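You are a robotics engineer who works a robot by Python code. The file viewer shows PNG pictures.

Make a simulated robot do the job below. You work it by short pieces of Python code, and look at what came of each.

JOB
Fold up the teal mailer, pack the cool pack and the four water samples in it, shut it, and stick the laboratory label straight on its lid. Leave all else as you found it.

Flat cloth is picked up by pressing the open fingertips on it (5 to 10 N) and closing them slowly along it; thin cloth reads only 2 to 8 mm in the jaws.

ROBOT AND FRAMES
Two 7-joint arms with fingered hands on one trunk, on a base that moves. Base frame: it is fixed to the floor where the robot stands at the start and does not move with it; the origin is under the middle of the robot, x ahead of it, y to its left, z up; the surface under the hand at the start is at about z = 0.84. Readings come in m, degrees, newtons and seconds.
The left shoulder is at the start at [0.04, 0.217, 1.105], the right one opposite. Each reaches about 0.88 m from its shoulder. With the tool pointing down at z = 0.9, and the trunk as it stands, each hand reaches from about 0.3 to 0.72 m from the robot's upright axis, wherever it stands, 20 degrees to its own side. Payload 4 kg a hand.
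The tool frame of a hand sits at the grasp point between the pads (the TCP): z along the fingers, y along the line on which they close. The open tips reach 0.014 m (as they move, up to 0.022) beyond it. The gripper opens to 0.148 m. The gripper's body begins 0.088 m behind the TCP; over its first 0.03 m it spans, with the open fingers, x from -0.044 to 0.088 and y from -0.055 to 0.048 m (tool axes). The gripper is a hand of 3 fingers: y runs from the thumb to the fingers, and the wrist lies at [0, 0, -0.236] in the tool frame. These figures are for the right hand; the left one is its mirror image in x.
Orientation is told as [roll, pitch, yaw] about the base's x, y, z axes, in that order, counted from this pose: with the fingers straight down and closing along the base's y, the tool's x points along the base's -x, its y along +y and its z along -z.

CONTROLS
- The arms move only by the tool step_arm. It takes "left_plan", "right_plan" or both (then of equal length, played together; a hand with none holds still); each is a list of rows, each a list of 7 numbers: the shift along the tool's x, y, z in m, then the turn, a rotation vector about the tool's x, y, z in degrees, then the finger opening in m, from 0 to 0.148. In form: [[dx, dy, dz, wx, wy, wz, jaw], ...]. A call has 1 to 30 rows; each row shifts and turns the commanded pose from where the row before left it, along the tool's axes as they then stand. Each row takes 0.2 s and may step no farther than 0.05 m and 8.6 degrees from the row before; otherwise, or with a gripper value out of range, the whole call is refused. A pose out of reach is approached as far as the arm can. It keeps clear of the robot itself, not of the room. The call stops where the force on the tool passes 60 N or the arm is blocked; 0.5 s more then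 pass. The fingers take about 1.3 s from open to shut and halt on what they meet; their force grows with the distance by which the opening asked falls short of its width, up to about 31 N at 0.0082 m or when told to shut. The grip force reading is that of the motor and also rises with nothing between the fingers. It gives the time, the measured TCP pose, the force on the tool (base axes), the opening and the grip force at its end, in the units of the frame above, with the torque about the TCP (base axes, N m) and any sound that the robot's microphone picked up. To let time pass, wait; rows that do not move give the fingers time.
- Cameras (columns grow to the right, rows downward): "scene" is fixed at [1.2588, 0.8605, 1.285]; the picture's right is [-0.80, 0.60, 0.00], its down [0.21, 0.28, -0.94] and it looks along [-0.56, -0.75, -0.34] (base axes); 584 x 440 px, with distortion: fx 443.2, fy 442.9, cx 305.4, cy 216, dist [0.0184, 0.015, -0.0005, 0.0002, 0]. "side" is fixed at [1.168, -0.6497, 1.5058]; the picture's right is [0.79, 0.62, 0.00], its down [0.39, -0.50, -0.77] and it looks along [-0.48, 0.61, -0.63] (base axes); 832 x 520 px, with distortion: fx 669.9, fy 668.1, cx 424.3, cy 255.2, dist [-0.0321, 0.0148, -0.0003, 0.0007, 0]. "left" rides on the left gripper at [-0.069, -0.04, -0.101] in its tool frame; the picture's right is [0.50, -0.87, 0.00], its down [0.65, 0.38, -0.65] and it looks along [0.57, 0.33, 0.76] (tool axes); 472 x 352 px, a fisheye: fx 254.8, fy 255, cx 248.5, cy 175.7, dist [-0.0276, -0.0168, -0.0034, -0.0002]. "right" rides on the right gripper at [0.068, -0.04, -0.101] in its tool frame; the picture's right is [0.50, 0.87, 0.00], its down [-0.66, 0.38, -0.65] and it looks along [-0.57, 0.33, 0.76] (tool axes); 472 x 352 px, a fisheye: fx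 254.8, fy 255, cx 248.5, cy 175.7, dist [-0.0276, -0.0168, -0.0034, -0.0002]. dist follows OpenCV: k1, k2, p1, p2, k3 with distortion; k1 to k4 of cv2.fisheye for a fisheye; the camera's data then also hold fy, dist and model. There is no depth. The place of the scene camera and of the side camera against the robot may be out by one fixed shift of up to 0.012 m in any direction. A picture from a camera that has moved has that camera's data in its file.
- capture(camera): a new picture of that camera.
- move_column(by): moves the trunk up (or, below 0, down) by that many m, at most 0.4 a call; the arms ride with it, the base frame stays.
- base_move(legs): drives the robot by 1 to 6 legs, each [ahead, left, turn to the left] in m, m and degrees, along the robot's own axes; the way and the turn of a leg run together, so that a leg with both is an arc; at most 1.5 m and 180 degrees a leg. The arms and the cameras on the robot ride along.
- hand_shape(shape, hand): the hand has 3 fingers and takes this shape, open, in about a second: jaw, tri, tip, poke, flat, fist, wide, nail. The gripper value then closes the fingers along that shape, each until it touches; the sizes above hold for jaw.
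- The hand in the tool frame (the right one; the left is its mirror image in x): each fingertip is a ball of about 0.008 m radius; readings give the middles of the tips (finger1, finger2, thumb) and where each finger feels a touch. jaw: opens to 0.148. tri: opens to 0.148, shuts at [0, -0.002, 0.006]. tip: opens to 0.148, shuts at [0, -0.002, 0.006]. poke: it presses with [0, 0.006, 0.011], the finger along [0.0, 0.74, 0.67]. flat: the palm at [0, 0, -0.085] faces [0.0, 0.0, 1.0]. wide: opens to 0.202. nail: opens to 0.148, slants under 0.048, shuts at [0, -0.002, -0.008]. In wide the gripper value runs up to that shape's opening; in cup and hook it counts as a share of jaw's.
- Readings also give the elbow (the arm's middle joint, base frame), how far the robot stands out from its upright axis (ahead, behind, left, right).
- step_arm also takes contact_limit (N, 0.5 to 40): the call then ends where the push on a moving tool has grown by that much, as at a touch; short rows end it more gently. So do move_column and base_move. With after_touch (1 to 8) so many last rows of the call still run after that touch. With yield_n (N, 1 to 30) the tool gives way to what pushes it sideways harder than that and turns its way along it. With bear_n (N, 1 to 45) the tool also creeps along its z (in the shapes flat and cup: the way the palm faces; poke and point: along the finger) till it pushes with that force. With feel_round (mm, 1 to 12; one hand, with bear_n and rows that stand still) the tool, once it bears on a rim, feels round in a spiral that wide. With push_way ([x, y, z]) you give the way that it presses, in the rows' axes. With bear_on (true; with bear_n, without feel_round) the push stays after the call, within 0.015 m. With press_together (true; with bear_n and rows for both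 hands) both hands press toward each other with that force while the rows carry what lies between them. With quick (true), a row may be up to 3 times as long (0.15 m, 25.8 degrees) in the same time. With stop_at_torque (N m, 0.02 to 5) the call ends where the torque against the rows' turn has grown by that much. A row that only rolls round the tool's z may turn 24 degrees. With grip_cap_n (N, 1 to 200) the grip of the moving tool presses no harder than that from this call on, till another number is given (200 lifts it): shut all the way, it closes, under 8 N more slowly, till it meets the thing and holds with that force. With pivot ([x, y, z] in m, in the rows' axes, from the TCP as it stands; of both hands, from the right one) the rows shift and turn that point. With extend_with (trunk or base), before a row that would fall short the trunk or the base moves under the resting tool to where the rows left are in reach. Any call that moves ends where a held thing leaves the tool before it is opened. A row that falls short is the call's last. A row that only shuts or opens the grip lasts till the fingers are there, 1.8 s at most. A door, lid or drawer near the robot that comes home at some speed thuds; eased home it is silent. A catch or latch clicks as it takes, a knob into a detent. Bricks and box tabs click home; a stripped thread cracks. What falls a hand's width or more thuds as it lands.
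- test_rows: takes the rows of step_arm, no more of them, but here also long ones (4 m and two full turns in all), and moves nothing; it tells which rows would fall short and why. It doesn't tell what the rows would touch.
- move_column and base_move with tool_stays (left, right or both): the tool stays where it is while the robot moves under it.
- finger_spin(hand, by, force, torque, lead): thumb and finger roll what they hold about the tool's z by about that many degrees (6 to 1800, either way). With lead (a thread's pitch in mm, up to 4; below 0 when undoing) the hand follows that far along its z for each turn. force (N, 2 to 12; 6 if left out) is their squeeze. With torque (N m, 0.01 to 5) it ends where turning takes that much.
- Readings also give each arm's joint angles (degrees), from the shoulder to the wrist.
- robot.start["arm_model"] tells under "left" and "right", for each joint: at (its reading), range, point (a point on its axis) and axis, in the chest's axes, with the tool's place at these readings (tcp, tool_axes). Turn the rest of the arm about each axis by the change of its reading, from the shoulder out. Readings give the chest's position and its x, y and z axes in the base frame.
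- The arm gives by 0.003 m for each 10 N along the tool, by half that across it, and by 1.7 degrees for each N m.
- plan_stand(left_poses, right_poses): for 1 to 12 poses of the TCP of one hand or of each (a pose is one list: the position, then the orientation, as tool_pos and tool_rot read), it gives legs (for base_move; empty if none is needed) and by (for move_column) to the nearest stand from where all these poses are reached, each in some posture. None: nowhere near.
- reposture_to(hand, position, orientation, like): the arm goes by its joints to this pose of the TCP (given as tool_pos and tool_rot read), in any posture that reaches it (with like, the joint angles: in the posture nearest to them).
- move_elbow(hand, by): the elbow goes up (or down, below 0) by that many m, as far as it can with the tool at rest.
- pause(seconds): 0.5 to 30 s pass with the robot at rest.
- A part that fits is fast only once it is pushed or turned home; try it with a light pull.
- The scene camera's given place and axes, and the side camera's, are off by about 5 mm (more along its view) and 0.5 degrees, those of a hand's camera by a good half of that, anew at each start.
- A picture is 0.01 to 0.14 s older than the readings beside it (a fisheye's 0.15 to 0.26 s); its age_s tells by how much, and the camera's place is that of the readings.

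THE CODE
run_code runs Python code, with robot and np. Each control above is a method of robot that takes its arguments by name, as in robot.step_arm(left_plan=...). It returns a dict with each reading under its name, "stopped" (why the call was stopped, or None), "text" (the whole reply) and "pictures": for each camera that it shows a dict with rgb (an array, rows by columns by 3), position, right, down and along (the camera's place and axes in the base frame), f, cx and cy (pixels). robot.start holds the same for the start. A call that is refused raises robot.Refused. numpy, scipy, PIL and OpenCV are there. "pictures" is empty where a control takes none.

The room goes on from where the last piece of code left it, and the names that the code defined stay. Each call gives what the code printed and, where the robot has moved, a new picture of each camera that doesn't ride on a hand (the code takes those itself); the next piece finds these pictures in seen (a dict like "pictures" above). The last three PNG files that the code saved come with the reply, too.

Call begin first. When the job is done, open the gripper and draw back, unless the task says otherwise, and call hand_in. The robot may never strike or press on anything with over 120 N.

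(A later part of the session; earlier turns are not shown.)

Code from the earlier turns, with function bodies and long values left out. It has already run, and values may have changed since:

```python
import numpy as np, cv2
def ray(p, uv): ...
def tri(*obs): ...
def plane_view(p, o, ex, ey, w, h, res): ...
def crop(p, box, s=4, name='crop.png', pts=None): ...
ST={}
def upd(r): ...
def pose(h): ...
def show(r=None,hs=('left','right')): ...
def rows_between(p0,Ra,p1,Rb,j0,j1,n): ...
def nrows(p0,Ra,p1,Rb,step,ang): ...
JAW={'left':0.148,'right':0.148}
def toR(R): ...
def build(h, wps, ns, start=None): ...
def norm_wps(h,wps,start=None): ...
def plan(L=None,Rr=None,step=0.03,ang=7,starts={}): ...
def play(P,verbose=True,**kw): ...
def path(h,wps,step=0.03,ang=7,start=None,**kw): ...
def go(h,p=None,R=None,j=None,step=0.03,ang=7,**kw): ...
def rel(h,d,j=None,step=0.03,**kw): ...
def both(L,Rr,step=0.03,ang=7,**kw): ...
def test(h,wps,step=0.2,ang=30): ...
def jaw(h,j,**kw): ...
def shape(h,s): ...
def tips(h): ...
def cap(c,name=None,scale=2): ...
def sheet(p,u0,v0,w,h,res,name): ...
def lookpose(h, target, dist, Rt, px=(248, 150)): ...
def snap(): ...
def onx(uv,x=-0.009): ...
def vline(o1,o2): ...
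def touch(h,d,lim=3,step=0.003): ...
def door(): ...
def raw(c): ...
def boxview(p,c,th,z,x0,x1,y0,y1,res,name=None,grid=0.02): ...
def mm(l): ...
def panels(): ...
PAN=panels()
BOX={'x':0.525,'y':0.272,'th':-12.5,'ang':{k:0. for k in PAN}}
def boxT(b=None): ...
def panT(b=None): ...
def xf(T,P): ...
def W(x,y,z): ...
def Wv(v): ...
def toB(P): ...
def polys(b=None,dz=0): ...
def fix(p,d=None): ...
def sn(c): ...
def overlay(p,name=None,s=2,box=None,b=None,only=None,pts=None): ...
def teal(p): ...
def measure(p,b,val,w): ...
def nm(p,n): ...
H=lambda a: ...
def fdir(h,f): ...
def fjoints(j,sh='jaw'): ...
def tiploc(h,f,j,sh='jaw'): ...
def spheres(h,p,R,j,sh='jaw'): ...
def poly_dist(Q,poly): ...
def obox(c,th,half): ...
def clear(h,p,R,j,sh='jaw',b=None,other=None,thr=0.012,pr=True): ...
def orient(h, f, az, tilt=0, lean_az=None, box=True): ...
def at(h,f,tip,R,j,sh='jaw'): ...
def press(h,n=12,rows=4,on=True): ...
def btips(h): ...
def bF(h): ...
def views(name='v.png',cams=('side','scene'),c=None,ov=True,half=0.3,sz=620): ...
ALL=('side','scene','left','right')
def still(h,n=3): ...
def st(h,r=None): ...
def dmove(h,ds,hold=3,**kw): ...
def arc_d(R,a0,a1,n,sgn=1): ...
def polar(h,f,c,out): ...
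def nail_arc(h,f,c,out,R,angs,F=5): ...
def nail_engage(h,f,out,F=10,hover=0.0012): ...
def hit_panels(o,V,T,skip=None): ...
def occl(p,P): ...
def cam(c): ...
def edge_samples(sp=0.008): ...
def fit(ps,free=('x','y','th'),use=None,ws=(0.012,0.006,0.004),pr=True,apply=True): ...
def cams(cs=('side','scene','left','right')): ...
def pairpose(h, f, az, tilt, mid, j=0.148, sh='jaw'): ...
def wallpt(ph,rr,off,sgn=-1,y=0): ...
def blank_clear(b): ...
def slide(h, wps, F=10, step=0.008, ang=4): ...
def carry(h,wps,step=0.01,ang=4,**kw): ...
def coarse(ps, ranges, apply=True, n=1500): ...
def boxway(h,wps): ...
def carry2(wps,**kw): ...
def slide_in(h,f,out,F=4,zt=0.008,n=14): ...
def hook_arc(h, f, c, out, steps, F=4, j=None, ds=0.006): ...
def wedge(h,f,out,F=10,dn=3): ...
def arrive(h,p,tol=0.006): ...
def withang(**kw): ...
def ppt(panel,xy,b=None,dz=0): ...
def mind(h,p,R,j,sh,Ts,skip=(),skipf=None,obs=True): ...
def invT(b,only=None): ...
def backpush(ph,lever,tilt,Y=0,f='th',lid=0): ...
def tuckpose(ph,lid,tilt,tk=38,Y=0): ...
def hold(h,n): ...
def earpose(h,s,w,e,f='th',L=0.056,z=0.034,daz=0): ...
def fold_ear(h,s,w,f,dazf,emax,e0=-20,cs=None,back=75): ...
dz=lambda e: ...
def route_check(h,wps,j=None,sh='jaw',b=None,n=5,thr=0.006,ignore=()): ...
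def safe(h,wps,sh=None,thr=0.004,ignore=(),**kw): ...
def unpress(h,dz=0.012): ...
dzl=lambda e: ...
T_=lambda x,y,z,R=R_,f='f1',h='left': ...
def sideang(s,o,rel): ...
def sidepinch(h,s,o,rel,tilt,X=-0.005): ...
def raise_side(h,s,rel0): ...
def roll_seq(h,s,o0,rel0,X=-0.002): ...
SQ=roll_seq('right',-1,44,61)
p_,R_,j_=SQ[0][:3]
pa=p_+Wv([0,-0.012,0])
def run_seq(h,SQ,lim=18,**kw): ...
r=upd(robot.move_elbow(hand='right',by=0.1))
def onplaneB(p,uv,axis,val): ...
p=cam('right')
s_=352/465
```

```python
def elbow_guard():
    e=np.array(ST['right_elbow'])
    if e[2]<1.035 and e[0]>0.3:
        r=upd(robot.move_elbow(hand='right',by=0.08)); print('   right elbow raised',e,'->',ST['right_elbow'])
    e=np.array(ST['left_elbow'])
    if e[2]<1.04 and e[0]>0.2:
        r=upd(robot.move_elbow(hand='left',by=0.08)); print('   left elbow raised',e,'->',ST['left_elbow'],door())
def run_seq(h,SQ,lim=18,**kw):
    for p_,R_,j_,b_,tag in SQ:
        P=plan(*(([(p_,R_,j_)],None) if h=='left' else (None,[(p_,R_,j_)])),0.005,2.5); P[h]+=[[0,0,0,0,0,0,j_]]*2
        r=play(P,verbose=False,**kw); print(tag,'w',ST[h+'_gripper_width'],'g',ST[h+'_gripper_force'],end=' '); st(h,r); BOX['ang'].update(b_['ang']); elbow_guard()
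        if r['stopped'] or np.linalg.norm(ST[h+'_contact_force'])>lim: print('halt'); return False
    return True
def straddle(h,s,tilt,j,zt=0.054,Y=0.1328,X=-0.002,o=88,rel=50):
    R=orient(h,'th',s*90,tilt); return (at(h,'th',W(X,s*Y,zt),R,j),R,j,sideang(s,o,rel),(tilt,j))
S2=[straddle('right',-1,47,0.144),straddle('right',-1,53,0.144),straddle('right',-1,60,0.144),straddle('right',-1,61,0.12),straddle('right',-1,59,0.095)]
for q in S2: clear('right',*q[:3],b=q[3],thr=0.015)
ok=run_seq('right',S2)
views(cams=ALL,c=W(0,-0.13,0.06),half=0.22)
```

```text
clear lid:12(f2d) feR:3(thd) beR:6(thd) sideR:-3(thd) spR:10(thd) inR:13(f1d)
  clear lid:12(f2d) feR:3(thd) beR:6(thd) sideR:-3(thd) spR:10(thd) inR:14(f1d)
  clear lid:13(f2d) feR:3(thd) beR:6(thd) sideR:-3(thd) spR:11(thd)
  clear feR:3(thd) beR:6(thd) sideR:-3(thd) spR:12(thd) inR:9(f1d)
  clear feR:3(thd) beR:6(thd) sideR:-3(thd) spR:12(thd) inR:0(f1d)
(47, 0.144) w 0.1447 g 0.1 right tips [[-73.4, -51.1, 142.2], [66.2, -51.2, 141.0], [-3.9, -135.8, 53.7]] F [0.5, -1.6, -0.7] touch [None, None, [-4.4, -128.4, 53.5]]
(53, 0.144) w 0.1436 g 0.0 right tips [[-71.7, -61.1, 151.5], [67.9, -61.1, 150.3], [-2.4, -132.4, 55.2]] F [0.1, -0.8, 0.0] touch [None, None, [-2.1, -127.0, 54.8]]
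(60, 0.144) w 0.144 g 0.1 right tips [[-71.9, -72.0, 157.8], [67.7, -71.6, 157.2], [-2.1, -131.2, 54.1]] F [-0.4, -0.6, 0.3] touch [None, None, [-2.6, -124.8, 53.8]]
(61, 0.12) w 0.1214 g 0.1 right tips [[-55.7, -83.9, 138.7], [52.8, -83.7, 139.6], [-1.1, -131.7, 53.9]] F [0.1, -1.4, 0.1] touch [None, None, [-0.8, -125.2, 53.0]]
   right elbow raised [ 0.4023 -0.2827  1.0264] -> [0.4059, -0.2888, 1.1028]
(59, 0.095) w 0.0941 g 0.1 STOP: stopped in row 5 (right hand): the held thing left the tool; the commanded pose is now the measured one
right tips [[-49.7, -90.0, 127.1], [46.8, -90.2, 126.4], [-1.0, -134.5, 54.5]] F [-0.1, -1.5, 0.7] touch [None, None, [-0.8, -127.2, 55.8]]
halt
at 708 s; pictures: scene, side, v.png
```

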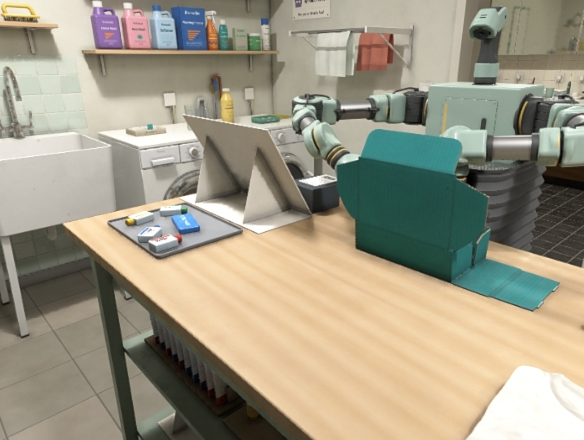

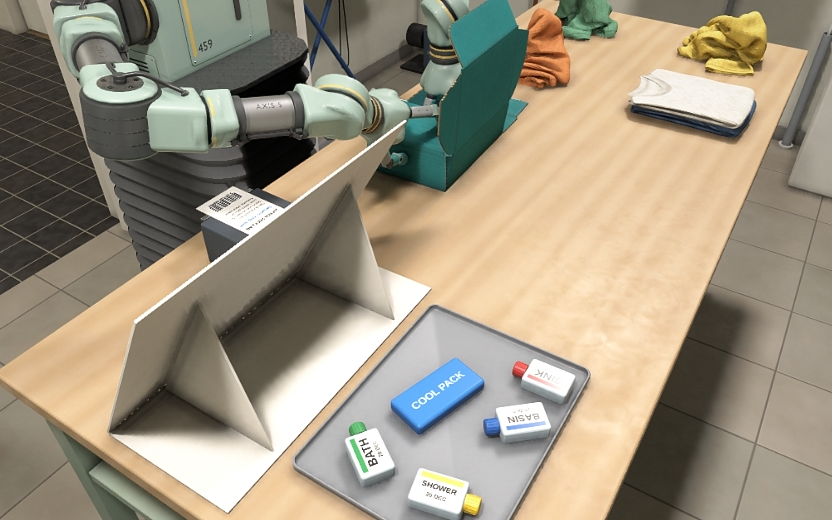

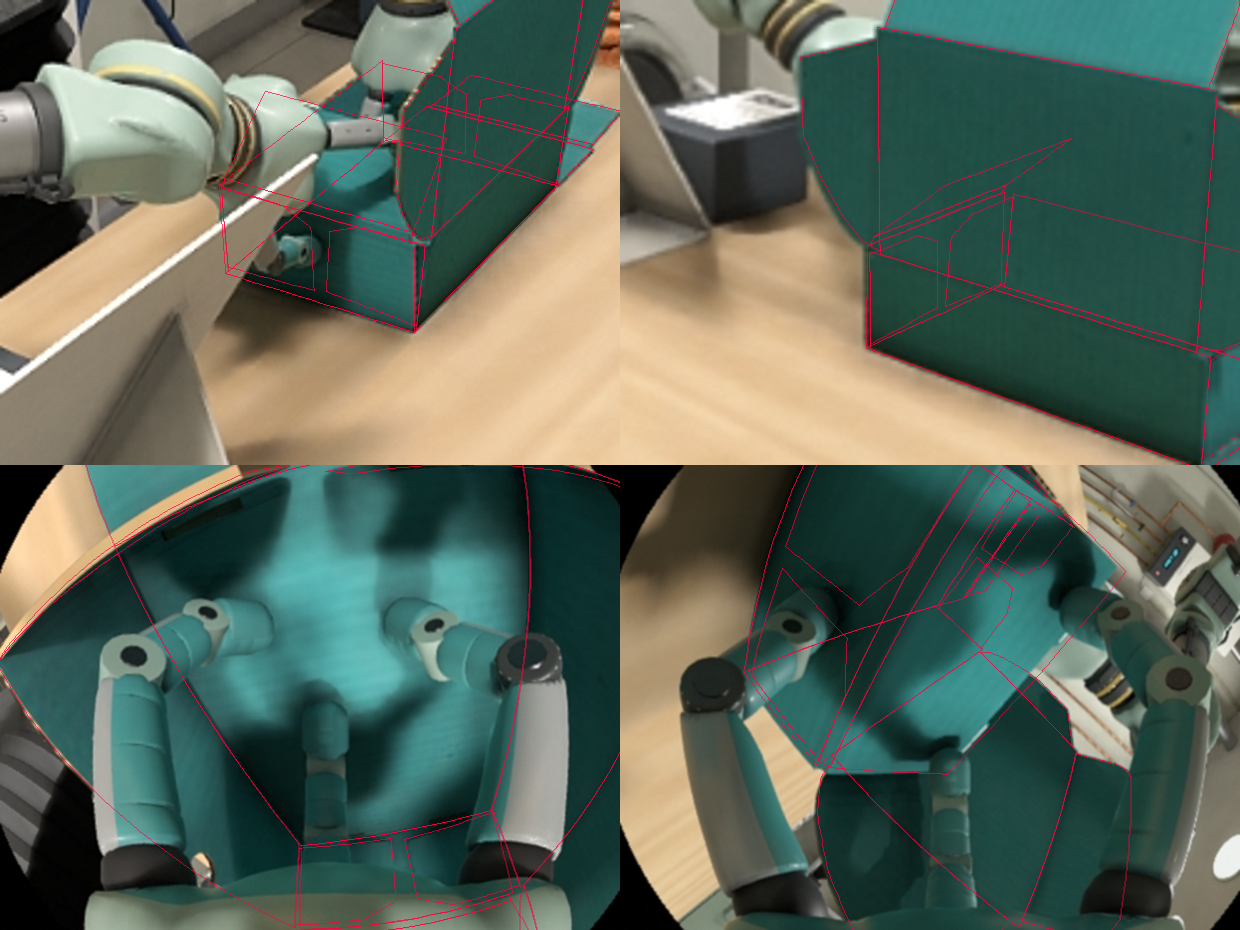

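```python
def run_seq(h,SQ,lim=18,**kw):
    for p_,R_,j_,b_,tag in SQ:
        for k in range(4):
            P=plan(*(([(p_,R_,j_)],None) if h=='left' else (None,[(p_,R_,j_)])),0.005,2.5); P[h]+=[[0,0,0,0,0,0,j_]]*2
            r=play(P,verbose=False,**kw)
            if not(r['stopped'] and 'held thing' in r['stopped']): break
            JAW[h]=ST[h+'_gripper_width']
        print(tag,'w',ST[h+'_gripper_width'],'g',ST[h+'_gripper_force'],end=' '); st(h,r); BOX['ang'].update(b_['ang']); elbow_guard()
        if r['stopped'] or np.linalg.norm(ST[h+'_contact_force'])>lim: print('halt'); return False
    return True
ok=run_seq('right',SQ[5:12])
views(cams=ALL,c=W(0,-0.13,0.06),half=0.22)
```

```text
(89.5, 58, 50, 0.092) w 0.0738 g 1.1 right tips [[-38.2, -86.5, 109.5], [35.5, -85.4, 110.1], [-1.1, -130.4, 57.2]] F [-0.0, -2.6, -0.2] touch [None, None, [-0.6, -123.9, 57.7]]
(89.5, 75, 38, 0.088) w 0.0895 g 0.2 right tips [[-48.7, -69.2, 103.2], [42.8, -68.5, 103.6], [-3.1, -130.6, 53.2]] F [0.4, -0.4, 0.4] touch [None, [46.7, -66.0, 93.6], None]
(89.5, 90, 29, 0.081) w 0.0812 g 0.0 right tips [[-43.6, -70.5, 88.8], [40.2, -70.2, 89.2], [-2.9, -134.4, 54.5]] F [-0.4, 0.5, 1.9] touch [[-47.4, -67.5, 79.5], [44.0, -68.1, 80.1], None]
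(89.5, 105, 19, 0.076) w 0.0756 g 0.0 right tips [[-40.8, -68.1, 74.6], [38.3, -69.8, 73.8], [-1.5, -134.7, 52.0]] F [-0.6, 0.7, 1.9] touch [[-43.9, -69.2, 64.3], [42.0, -69.1, 64.4], None]
(89.5, 120, 10, 0.069) w 0.0724 g 9.0 right tips [[-42.7, -68.1, 62.7], [36.5, -69.4, 62.7], [-2.4, -133.3, 52.1]] F [-0.2, 1.2, 1.6] touch [[-45.4, -71.2, 53.7], [38.6, -71.1, 53.8], [-2.4, -126.5, 51.3]]
(89.5, 135, 4, 0.061) w 0.0634 g 0.1 right tips [[-38.0, -75.2, 46.9], [33.9, -74.1, 47.5], [-1.6, -133.7, 43.4]] F [0.8, 1.2, 0.8] touch [[-42.3, -77.9, 38.4], [35.9, -77.7, 37.0], None]
(89.5, 150, 1, 0.048) w 0.0379 g 3.6 right tips [[-13.9, -95.4, 45.8], [10.4, -95.0, 45.4], [-1.9, -130.0, 40.6]] F [-0.6, -1.9, 1.9] touch [[-14.6, -99.6, 37.1], [10.3, -99.9, 36.7], [-1.6, -123.3, 40.5]]
at 722 s; pictures: scene, side, v.png
```

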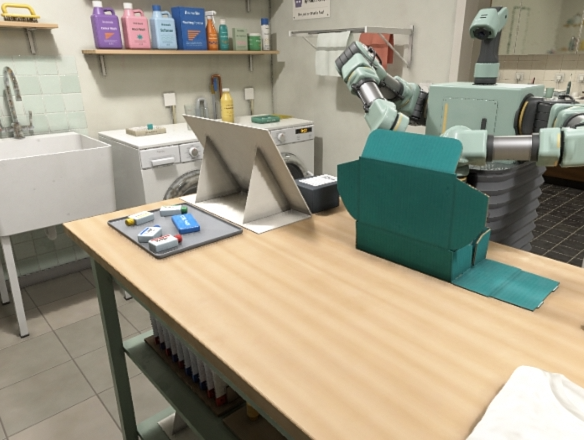

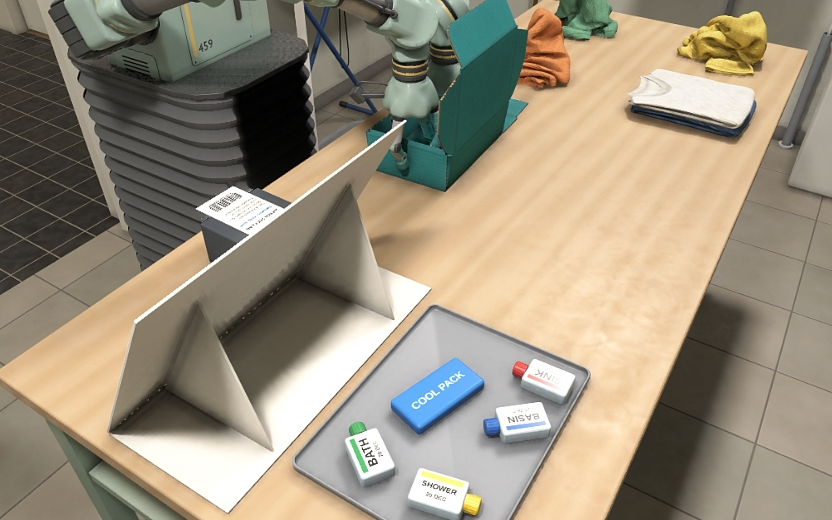

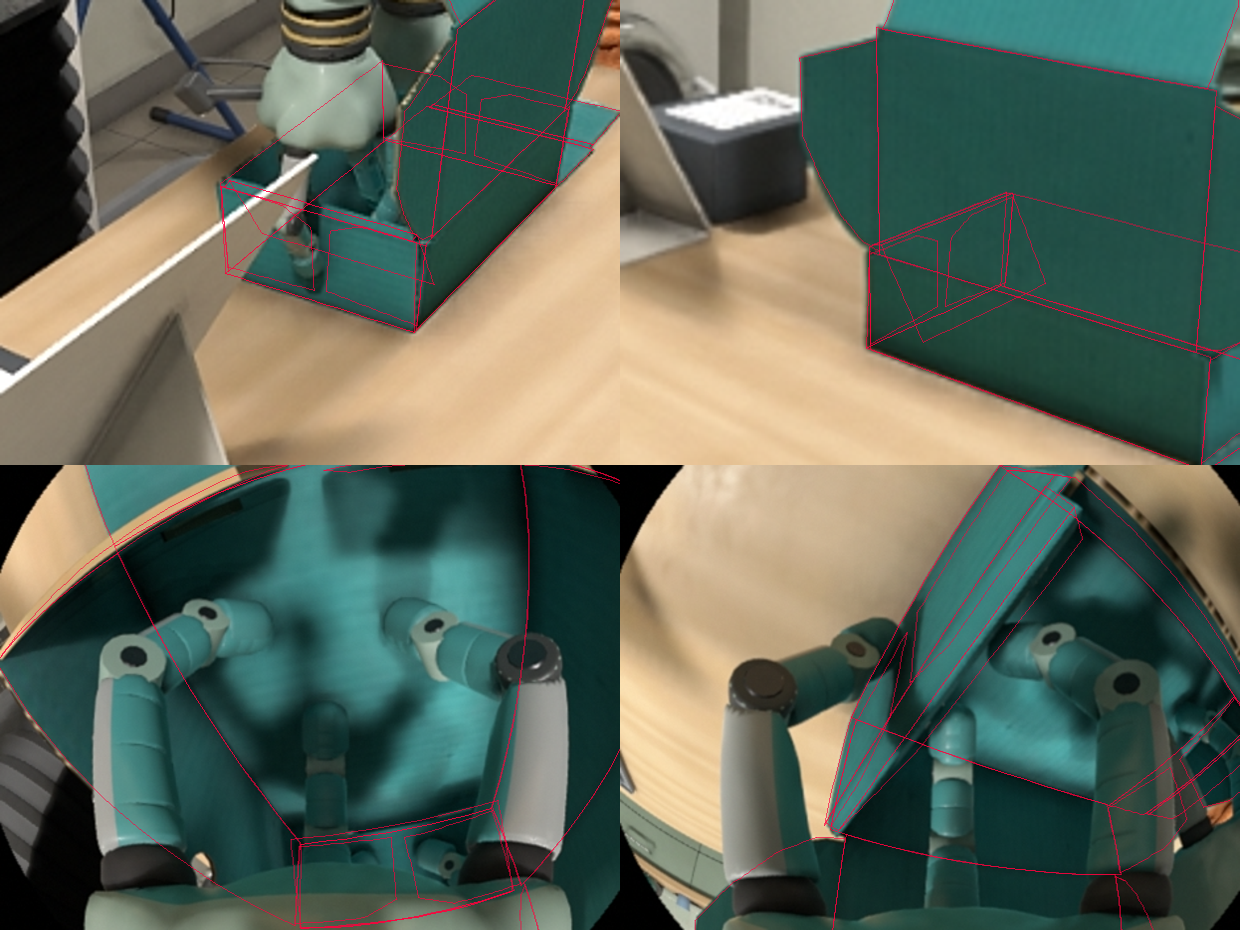

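View /workdir/runs/start0/lib.py

```text
     1	
     2	import numpy as np, cv2
     3	from PIL import Image, ImageDraw
     4	from scipy.spatial.transform import Rotation as Rot
     5	R0 = np.diag([-1.,1.,-1.])
     6	def rpy2R(rpy): return Rot.from_euler('xyz', rpy, degrees=True).as_matrix() @ R0
     7	def R2rpy(R): return Rot.from_matrix(R @ R0.T).as_euler('xyz', degrees=True)
     8	def camR(p): return np.stack([p['right'],p['down'],p['along']],1)
     9	def Kof(p): return np.array([[p['f'],0,p['cx']],[0,p.get('fy',p['f']),p['cy']],[0,0,1.]])
    10	def project(p, P):
    11	    P=np.atleast_2d(np.array(P,float)); X=(P-p['position'])@camR(p)
    12	    d=np.array(p['dist'],float)
    13	    if p['model']=='fisheye':
    14	        r=np.hypot(X[:,0],X[:,1])+1e-12; th=np.arctan2(r,X[:,2])
    15	        td=th*(1+d[0]*th**2+d[1]*th**4+d[2]*th**6+d[3]*th**8)
    16	        td=np.where(th>1.45,10,td)
    17	        x=X[:,0]/r*td; y=X[:,1]/r*td
    18	    else:
    19	        z=np.maximum(X[:,2],1e-3)
    20	        a=X[:,0]/z; b=X[:,1]/z; r2=np.minimum(a*a+b*b,4)
    21	        k=1+d[0]*r2+d[1]*r2**2+d[4]*r2**3
    22	        x=a*k+2*d[2]*a*b+d[3]*(r2+2*a*a); y=b*k+d[2]*(r2+2*b*b)+2*d[3]*a*b
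    23	    return np.stack([x*p['f']+p['cx'], y*p.get('fy',p['f'])+p['cy']],1)
    24	def ray(p, uv):
    25	    uv=np.atleast_2d(np.array(uv,float)); d=np.array(p['dist'],float)
    26	    if p['model']=='fisheye':
    27	        x=(uv[:,0]-p['cx'])/p['f']; y=(uv[:,1]-p['cy'])/p['fy']; td=np.hypot(x,y)+1e-12; th=td.copy()
    28	        for i in range(30): th=td/(1+d[0]*th**2+d[1]*th**4+d[2]*th**6+d[3]*th**8)
    29	        v=np.stack([x/td*np.sin(th),y/td*np.sin(th),np.cos(th)],1)
    30	    else:
    31	        n=cv2.undistortPoints(uv.reshape(-1,1,2),Kof(p),d).reshape(-1,2)
    32	        v=np.c_[n,np.ones(len(n))]; v/=np.linalg.norm(v,axis=1)[:,None]
    33	    return v@camR(p).T
    34	def onz(p, uv, z):
    35	    v=ray(p,uv); t=(z-p['position'][2])/v[:,2]
    36	    return p['position']+v*t[:,None]
    37	def tri(*obs):
    38	    A=np.zeros((3,3)); b=np.zeros(3)
    39	    for p,uv in obs:
    40	        v=ray(p,uv)[0]; M=np.eye(3)-np.outer(v,v); A+=M; b+=M@p['position']
    41	    X=np.linalg.solve(A,b)
    42	    return X,[float(np.linalg.norm(project(p,X)[0]-uv)) for p,uv in obs]
    43	def plane_view(p, o, ex, ey, w, h, res):
    44	    # o: top-left point; ex: picture right; ey: picture down
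    45	    u,v=np.meshgrid(np.arange(int(w/res)),np.arange(int(h/res)))
    46	    P=np.array(o)+u[...,None]*res*np.array(ex)+v[...,None]*res*np.array(ey)
    47	    uv=project(p,P.reshape(-1,3)).reshape(u.shape+(2,)).astype(np.float32)
    48	    return cv2.remap(p['rgb'],uv[...,0],uv[...,1],cv2.INTER_CUBIC)
    49	def topview(p, z, x0,x1,y0,y1,res=0.001,name=None,grid=0.05):
    50	    # up = +x, left = +y
    51	    im=plane_view(p,[x1,y1,z],[0,-1,0],[-1,0,0],y1-y0,x1-x0,res)
    52	    im=Image.fromarray(im); 
    53	    if grid:
    54	        d=ImageDraw.Draw(im,'RGBA')
    55	        for x in np.arange(np.ceil(x0/grid)*grid,x1,grid):
    56	            d.line([(0,(x1-x)/res),(im.width,(x1-x)/res)],fill=(255,0,0,70)); d.text((2,(x1-x)/res),"%.2f"%x,fill=(255,0,0,255))
    57	        for y in np.arange(np.ceil(y0/grid)*grid,y1,grid):
    58	            d.line([((y1-y)/res,0),((y1-y)/res,im.height)],fill=(255,0,0,70)); d.text(((y1-y)/res+2,2),"%.2f"%y,fill=(255,0,0,255))
    59	    if name: im.save(name)
    60	    return im
    61	def crop(p, box, s=4, name='crop.png', pts=None):
    62	    im=Image.fromarray(p['rgb']).crop(box); im=im.resize((int(im.width*s),int(im.height*s)),Image.BICUBIC)
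    63	    if pts is not None:
    64	        d=ImageDraw.Draw(im)
    65	        for u,v in project(p,pts):
    66	            a=(u+.5-box[0])*s; b=(v+.5-box[1])*s; d.ellipse([a-3,b-3,a+3,b+3],outline=(255,0,0))
    67	    if name: im.save(name)
    68	    return im
    69	
```

```python
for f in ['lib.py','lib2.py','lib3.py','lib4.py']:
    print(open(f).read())
views('v.png',ALL,c=W(0,-0.1,0.04),half=0.2)
```

```text
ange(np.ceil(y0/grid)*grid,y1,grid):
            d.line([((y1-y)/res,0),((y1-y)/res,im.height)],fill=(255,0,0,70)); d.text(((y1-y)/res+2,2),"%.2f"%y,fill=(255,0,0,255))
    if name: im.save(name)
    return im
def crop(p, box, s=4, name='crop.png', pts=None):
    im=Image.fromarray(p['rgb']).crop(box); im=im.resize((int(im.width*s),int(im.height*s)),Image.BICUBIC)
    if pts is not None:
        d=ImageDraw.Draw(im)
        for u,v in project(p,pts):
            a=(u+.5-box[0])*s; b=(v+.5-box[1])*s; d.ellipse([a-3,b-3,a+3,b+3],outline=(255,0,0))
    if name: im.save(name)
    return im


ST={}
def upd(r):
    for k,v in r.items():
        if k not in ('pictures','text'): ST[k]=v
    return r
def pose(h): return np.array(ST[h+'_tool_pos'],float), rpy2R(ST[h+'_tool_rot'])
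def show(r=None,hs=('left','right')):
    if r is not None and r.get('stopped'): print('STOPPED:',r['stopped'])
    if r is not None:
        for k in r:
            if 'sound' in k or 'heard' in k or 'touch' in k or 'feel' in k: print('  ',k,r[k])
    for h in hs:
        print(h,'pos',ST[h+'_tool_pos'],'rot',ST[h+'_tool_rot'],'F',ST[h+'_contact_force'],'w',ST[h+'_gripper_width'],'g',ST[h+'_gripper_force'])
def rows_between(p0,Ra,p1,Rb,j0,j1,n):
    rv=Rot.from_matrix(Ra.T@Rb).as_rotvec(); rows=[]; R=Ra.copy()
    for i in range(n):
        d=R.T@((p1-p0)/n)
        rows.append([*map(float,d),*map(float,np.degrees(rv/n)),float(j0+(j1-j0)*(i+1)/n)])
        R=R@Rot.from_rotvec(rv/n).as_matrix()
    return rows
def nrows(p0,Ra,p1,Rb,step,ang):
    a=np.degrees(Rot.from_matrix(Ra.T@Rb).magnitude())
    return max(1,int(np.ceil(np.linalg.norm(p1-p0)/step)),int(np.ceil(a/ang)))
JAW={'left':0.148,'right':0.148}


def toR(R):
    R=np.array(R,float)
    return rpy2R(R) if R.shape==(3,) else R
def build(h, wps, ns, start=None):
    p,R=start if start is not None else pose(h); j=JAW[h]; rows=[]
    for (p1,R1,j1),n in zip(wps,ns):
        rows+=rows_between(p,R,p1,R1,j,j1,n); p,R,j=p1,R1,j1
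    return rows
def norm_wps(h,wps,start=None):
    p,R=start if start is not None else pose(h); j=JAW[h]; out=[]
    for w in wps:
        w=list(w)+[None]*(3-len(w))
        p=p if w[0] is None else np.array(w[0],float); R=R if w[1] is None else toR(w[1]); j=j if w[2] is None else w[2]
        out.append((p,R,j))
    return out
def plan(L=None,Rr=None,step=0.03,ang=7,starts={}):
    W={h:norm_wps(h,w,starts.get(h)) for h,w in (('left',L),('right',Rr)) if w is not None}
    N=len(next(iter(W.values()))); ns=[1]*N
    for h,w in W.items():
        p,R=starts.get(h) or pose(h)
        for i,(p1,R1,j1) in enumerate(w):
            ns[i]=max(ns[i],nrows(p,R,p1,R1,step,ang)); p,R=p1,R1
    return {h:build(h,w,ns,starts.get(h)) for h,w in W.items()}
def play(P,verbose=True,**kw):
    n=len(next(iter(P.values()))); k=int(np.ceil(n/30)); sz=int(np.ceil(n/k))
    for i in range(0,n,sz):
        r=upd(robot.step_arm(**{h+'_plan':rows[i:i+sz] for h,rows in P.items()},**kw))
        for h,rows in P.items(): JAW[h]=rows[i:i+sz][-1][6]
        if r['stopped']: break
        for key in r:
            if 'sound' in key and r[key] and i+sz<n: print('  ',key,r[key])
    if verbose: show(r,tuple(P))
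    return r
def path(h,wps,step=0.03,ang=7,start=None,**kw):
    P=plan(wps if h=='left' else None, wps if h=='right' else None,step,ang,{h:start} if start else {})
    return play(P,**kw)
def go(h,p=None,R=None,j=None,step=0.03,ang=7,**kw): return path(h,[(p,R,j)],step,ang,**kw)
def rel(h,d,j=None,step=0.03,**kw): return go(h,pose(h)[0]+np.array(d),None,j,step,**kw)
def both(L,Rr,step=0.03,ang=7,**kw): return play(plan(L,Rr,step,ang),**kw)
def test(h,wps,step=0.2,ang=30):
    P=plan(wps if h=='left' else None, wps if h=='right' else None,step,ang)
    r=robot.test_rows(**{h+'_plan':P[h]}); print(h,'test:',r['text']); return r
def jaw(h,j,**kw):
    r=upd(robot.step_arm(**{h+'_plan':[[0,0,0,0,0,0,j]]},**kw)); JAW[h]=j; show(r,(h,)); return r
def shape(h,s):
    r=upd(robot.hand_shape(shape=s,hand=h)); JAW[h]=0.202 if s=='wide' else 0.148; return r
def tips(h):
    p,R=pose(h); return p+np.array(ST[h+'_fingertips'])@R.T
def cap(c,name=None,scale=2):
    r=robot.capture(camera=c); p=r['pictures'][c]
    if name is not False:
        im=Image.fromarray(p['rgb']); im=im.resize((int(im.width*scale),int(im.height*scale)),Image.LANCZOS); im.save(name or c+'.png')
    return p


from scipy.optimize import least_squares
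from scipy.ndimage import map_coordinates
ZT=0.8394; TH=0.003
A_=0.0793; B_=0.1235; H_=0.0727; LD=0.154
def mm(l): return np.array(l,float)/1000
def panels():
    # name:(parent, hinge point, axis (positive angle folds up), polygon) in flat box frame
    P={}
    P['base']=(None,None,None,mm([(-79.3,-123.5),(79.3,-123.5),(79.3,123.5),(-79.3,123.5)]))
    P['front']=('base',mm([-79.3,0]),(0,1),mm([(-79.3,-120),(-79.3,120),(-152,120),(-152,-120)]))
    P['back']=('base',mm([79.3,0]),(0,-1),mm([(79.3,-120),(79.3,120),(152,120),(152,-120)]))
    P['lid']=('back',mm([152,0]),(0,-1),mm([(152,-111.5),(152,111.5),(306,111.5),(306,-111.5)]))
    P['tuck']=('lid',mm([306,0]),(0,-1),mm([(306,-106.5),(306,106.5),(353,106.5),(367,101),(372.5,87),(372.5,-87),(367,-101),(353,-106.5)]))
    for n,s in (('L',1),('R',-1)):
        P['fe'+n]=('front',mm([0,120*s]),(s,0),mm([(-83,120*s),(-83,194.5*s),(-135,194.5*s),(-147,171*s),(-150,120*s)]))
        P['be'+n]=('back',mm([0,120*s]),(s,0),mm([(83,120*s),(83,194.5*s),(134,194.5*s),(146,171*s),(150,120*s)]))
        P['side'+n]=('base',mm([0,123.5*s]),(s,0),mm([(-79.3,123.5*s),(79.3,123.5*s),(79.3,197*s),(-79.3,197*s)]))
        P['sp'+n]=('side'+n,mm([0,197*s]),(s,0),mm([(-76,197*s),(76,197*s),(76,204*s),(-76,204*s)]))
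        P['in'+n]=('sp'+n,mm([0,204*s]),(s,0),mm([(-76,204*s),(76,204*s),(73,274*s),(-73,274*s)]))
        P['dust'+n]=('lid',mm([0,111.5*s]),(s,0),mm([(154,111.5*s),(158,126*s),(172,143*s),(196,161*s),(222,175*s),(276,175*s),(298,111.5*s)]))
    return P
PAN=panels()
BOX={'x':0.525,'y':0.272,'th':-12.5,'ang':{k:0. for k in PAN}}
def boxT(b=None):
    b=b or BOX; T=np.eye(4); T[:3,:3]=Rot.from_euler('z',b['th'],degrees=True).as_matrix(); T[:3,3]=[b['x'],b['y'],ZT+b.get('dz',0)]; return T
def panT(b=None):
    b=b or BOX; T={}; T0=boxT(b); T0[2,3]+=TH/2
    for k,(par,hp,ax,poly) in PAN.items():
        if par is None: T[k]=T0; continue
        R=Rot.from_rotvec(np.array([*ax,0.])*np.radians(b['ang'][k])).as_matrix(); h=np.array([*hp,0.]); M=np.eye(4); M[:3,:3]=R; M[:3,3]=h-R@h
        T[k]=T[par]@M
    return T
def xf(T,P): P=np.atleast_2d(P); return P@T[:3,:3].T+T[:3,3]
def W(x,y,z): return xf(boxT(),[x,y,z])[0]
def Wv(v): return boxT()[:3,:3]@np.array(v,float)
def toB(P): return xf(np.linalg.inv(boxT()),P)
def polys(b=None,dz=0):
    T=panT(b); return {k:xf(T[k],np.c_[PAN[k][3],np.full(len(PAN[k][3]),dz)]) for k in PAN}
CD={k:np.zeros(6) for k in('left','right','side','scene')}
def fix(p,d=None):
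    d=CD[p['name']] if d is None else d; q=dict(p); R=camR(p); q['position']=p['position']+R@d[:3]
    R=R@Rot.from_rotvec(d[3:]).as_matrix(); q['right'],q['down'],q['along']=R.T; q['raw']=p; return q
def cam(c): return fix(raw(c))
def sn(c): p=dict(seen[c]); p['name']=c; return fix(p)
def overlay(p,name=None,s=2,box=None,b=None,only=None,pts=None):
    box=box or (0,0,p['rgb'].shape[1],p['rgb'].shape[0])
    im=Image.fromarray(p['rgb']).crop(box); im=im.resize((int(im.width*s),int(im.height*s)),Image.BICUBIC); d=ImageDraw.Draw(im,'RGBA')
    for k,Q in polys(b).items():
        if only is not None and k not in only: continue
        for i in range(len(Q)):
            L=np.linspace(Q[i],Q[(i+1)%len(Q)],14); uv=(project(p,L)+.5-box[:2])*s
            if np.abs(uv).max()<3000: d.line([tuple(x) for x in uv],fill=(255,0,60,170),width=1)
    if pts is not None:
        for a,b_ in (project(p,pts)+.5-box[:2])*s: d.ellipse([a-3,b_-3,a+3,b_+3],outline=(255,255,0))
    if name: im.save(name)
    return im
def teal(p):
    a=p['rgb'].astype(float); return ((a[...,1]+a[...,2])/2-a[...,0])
at 722 s; pictures: v.png
```

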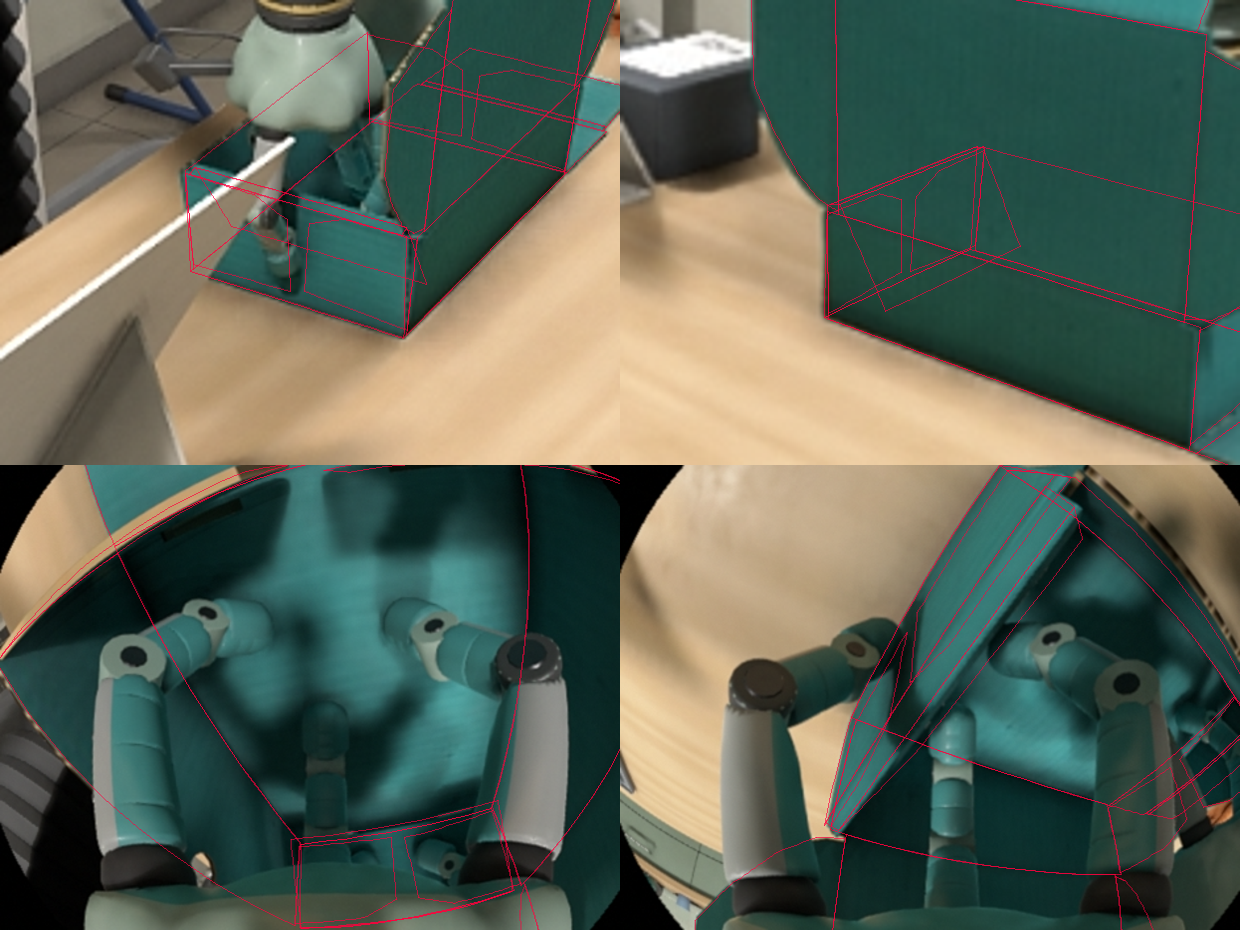

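```python
r=run_seq('right',SQ[12:])
st('right')
print(ST.get('text','')[:0])
views('v.png',ALL,c=W(0,-0.1,0.04),half=0.2)
```

```text
(89.5, 162, 2, 0.036) w 0.033 g 1.7 right tips [[-17.7, -95.6, 37.3], [11.1, -95.1, 37.7], [-3.1, -129.3, 36.5]] F [-0.1, -1.2, 3.3] touch [[-19.6, -101.0, 32.7], [10.9, -101.3, 32.3], [-3.5, -123.8, 35.9]]
(89.5, 172, 1, 0.026) w 0.0255 g 3.2 right tips [[-10.9, -105.0, 35.2], [6.9, -105.8, 35.8], [-1.5, -130.6, 33.0]] F [-2.1, 0.8, 1.6] touch [[-10.6, -112.1, 35.4], [6.7, -111.4, 35.3], [-2.0, -124.7, 33.1]]
right tips [[-10.9, -105.0, 35.2], [6.9, -105.8, 35.8], [-1.5, -130.6, 33.0]] F [-2.1, 0.8, 1.6] touch None
at 725 s; pictures: scene, side, v.png
```

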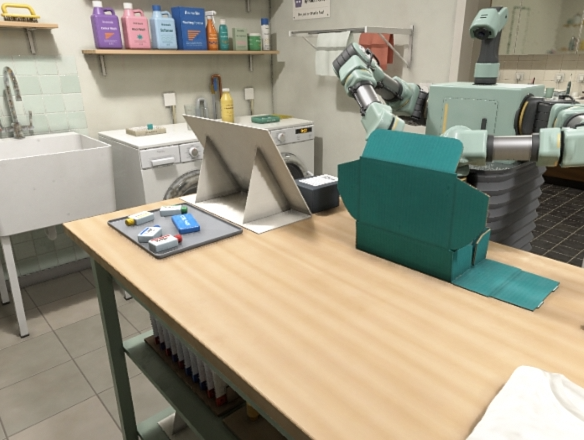

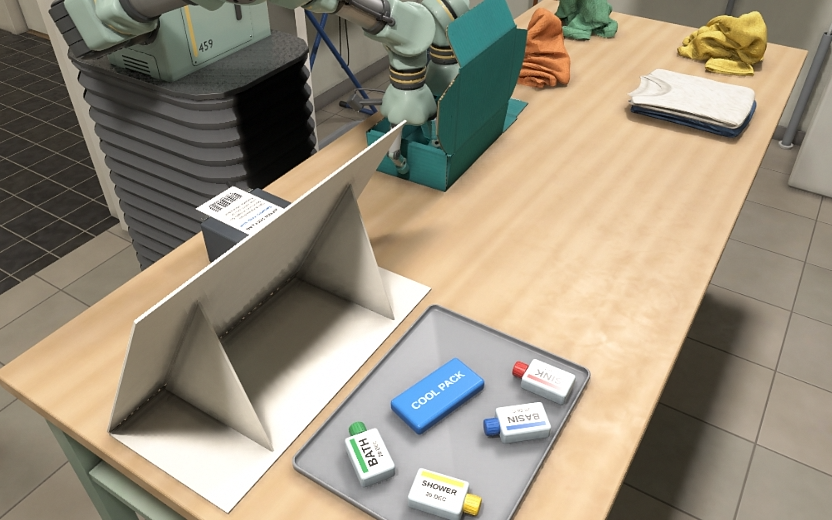

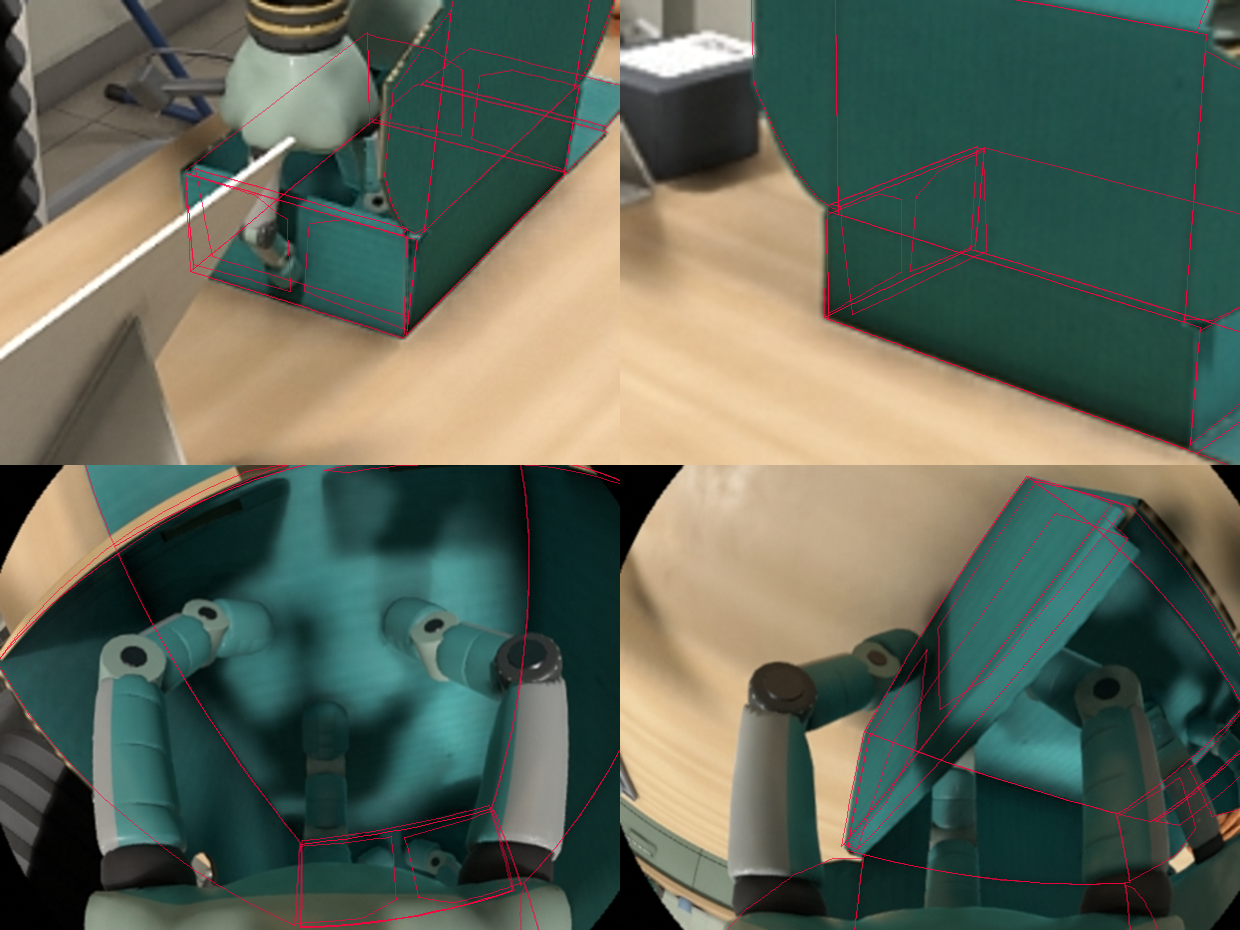

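```python
r=upd(robot.step_arm(right_plan=[[0,0,0,0,0,0,0.02],[0,0,0,0,0,0,0.014],[0,0,0,0,0,0,0.008],[0,0,0,0,0,0,0.0],[0,0,0,0,0,0,0],[0,0,0,0,0,0,0]],grip_cap_n=20)); JAW['right']=0
print(r['text']); st('right',r)
```

```text
clock: 726.8
left_tool_pos: [0.4767, 0.3126, 0.8559]
left_tool_rot: [-0.9, 0.3, 114.2]
left_contact_force: [0.8, 0.2, 24.8]
left_mean force: [-0.07, 0.5, 24.59]
left_still pressing with: 25
left_moment: [0.06, -0.17, 0.03]
left_gripper_width: 0.0551
left_gripper_force: 0.6
left_shape: jaw
left_fingertips: [[-0.0272, 0.0168, 0.003], [0.0257, 0.0146, 0.0042], [0.0004, -0.0333, 0.0041]]
left_touch: [[-0.0241, 0.0186, 0.0114], [0.0221, 0.0168, 0.0135], [-0.001, -0.035, 0.0131]]
left_joint angles: [91.6, 37.3, -95.3, 103.7, -122.9, 102.8, 51.0]
left_elbow: [0.3007, 0.5283, 1.1142]
right_tool_pos: [0.5127, 0.1512, 0.8772]
right_tool_rot: [0.5, 0.0, 8.9]
right_contact_force: [0.3, -3.2, -0.1]
right_mean force: [0.56, -1.37, 0.09]
right_moment: [-0.05, 0.03, -0.03]
right_gripper_width: 0.0191
right_gripper_force: 20.7
right_shape: jaw
right_fingertips: [[0.0062, 0.005, 0.0003], [-0.0055, 0.0053, 0.0009], [0.0002, -0.0147, 0.0046]]
right_touch: [[0.0046, 0.0026, 0.0014], [-0.0027, 0.0022, 0.0007], [-0.0005, -0.0106, 0.0038]]
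right_joint angles: [115.5, 1.0, -130.5, 84.7, -73.2, 66.7, 134.0]
right_elbow: [0.409, -0.0728, 1.2502]
right joints allow a turn about the tool's z of: [50.0, -300.0]
trunk travel left (down, up): [-0.279, 0.226]
robot x, y, heading: [0.0085, 0.0754, 7.5]
stands out: [0.572, 0.276, 0.481, 0.285]
chest position: [0.0111, 0.0751, 1.11]
chest axes: [[0.9915, 0.1299, -0.0028], [-0.1299, 0.9915, 0.0001], [0.0028, 0.0003, 1.0]]
stops so far: 1
right tips [[-8.7, -109.2, 37.5], [3.0, -108.9, 36.9], [-2.7, -128.9, 33.1]] F [-0.2, -3.2, -0.1] touch [[-7.1, -111.6, 36.4], [0.2, -112.0, 37.1], [-2.0, -124.8, 33.9]]
at 727 s; pictures: scene, side
```

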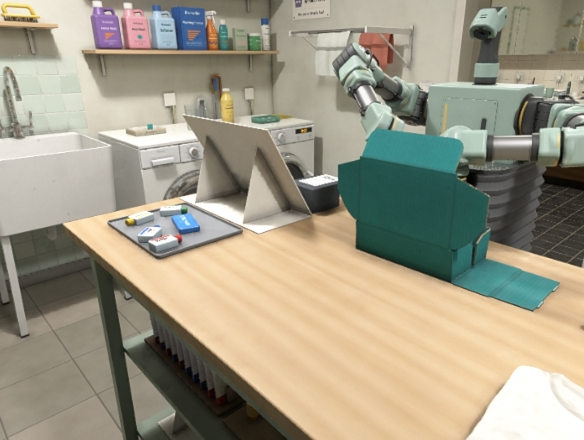

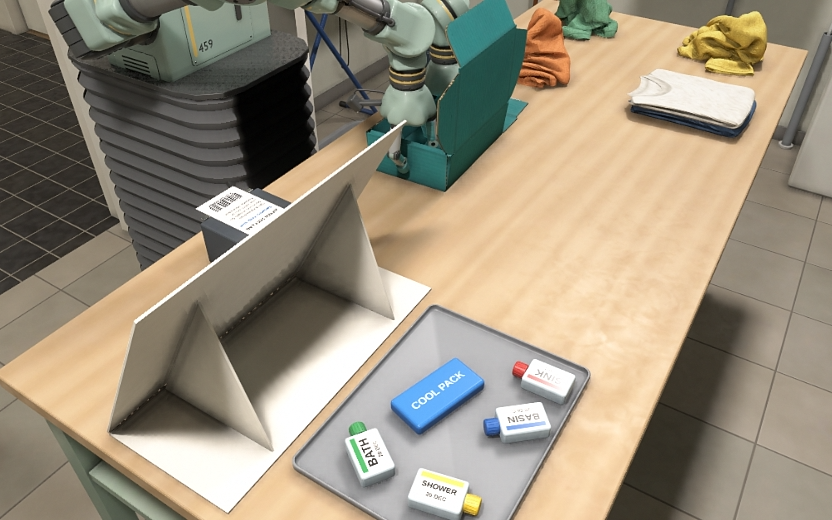

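```python
r=upd(robot.step_arm(right_plan=[[0,0,0,0,0,0,0.026]]*2)); JAW['right']=0.026; st('right',r)
p,R=pose('right'); print(toB(p))
r=go('right',p+Wv([0,0.0005,-0.019]),step=0.005,contact_limit=10); st('right',r)
r=upd(robot.step_arm(right_plan=[[0,0,0,0,0,0,0.02],[0,0,0,0,0,0,0.014],[0,0,0,0,0,0,0.008],[0,0,0,0,0,0,0.0],[0,0,0,0,0,0,0],[0,0,0,0,0,0,0]],grip_cap_n=30)); JAW['right']=0
print([l for l in r['text'].split('\n') if 'ound' in l or 'click' in l or 'right_gripper' in l]); st('right',r)
views('v.png',ALL,c=W(0,-0.1,0.04),half=0.2,ov=False)
```

```text
right tips [[-11.2, -106.3, 34.3], [6.5, -106.2, 35.0], [-0.9, -130.3, 32.2]] F [0.1, 1.5, 0.3] touch [[-10.9, -113.6, 34.1], [5.6, -113.4, 34.3], [-1.0, -125.0, 32.2]]
[[-0.0012 -0.1132  0.0366]]
   left_touch [[-0.0237, 0.0185, 0.0117], [0.0217, 0.0162, 0.013], [-0.0004, -0.0347, 0.013]]
   right_touch [[0.0097, -0.0013, 0.0018], [-0.0079, -0.001, 0.0018], [-0.0004, -0.0115, 0.0046]]
right pos [0.5143, 0.1534, 0.8576] rot [0.6, 0.0, 8.9] F [-0.2, 0.2, 2.0] w 0.0259 g 0.0
right tips [[-10.6, -106.8, 16.9], [8.5, -106.5, 16.7], [-0.2, -129.3, 13.8]] F [-0.2, 0.2, 2.0] touch [[-10.2, -113.5, 16.4], [7.4, -113.3, 16.4], [-0.2, -123.7, 13.5]]
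['right_gripper_width: 0.0213', 'right_gripper_force: 30.1']
right tips [[-7.1, -109.5, 17.4], [4.2, -108.5, 16.4], [-0.5, -127.8, 13.9]] F [0.9, -4.1, 0.0] touch [None, None, [-0.5, -123.9, 14.2]]
at 731 s; pictures: scene, side, v.png
```

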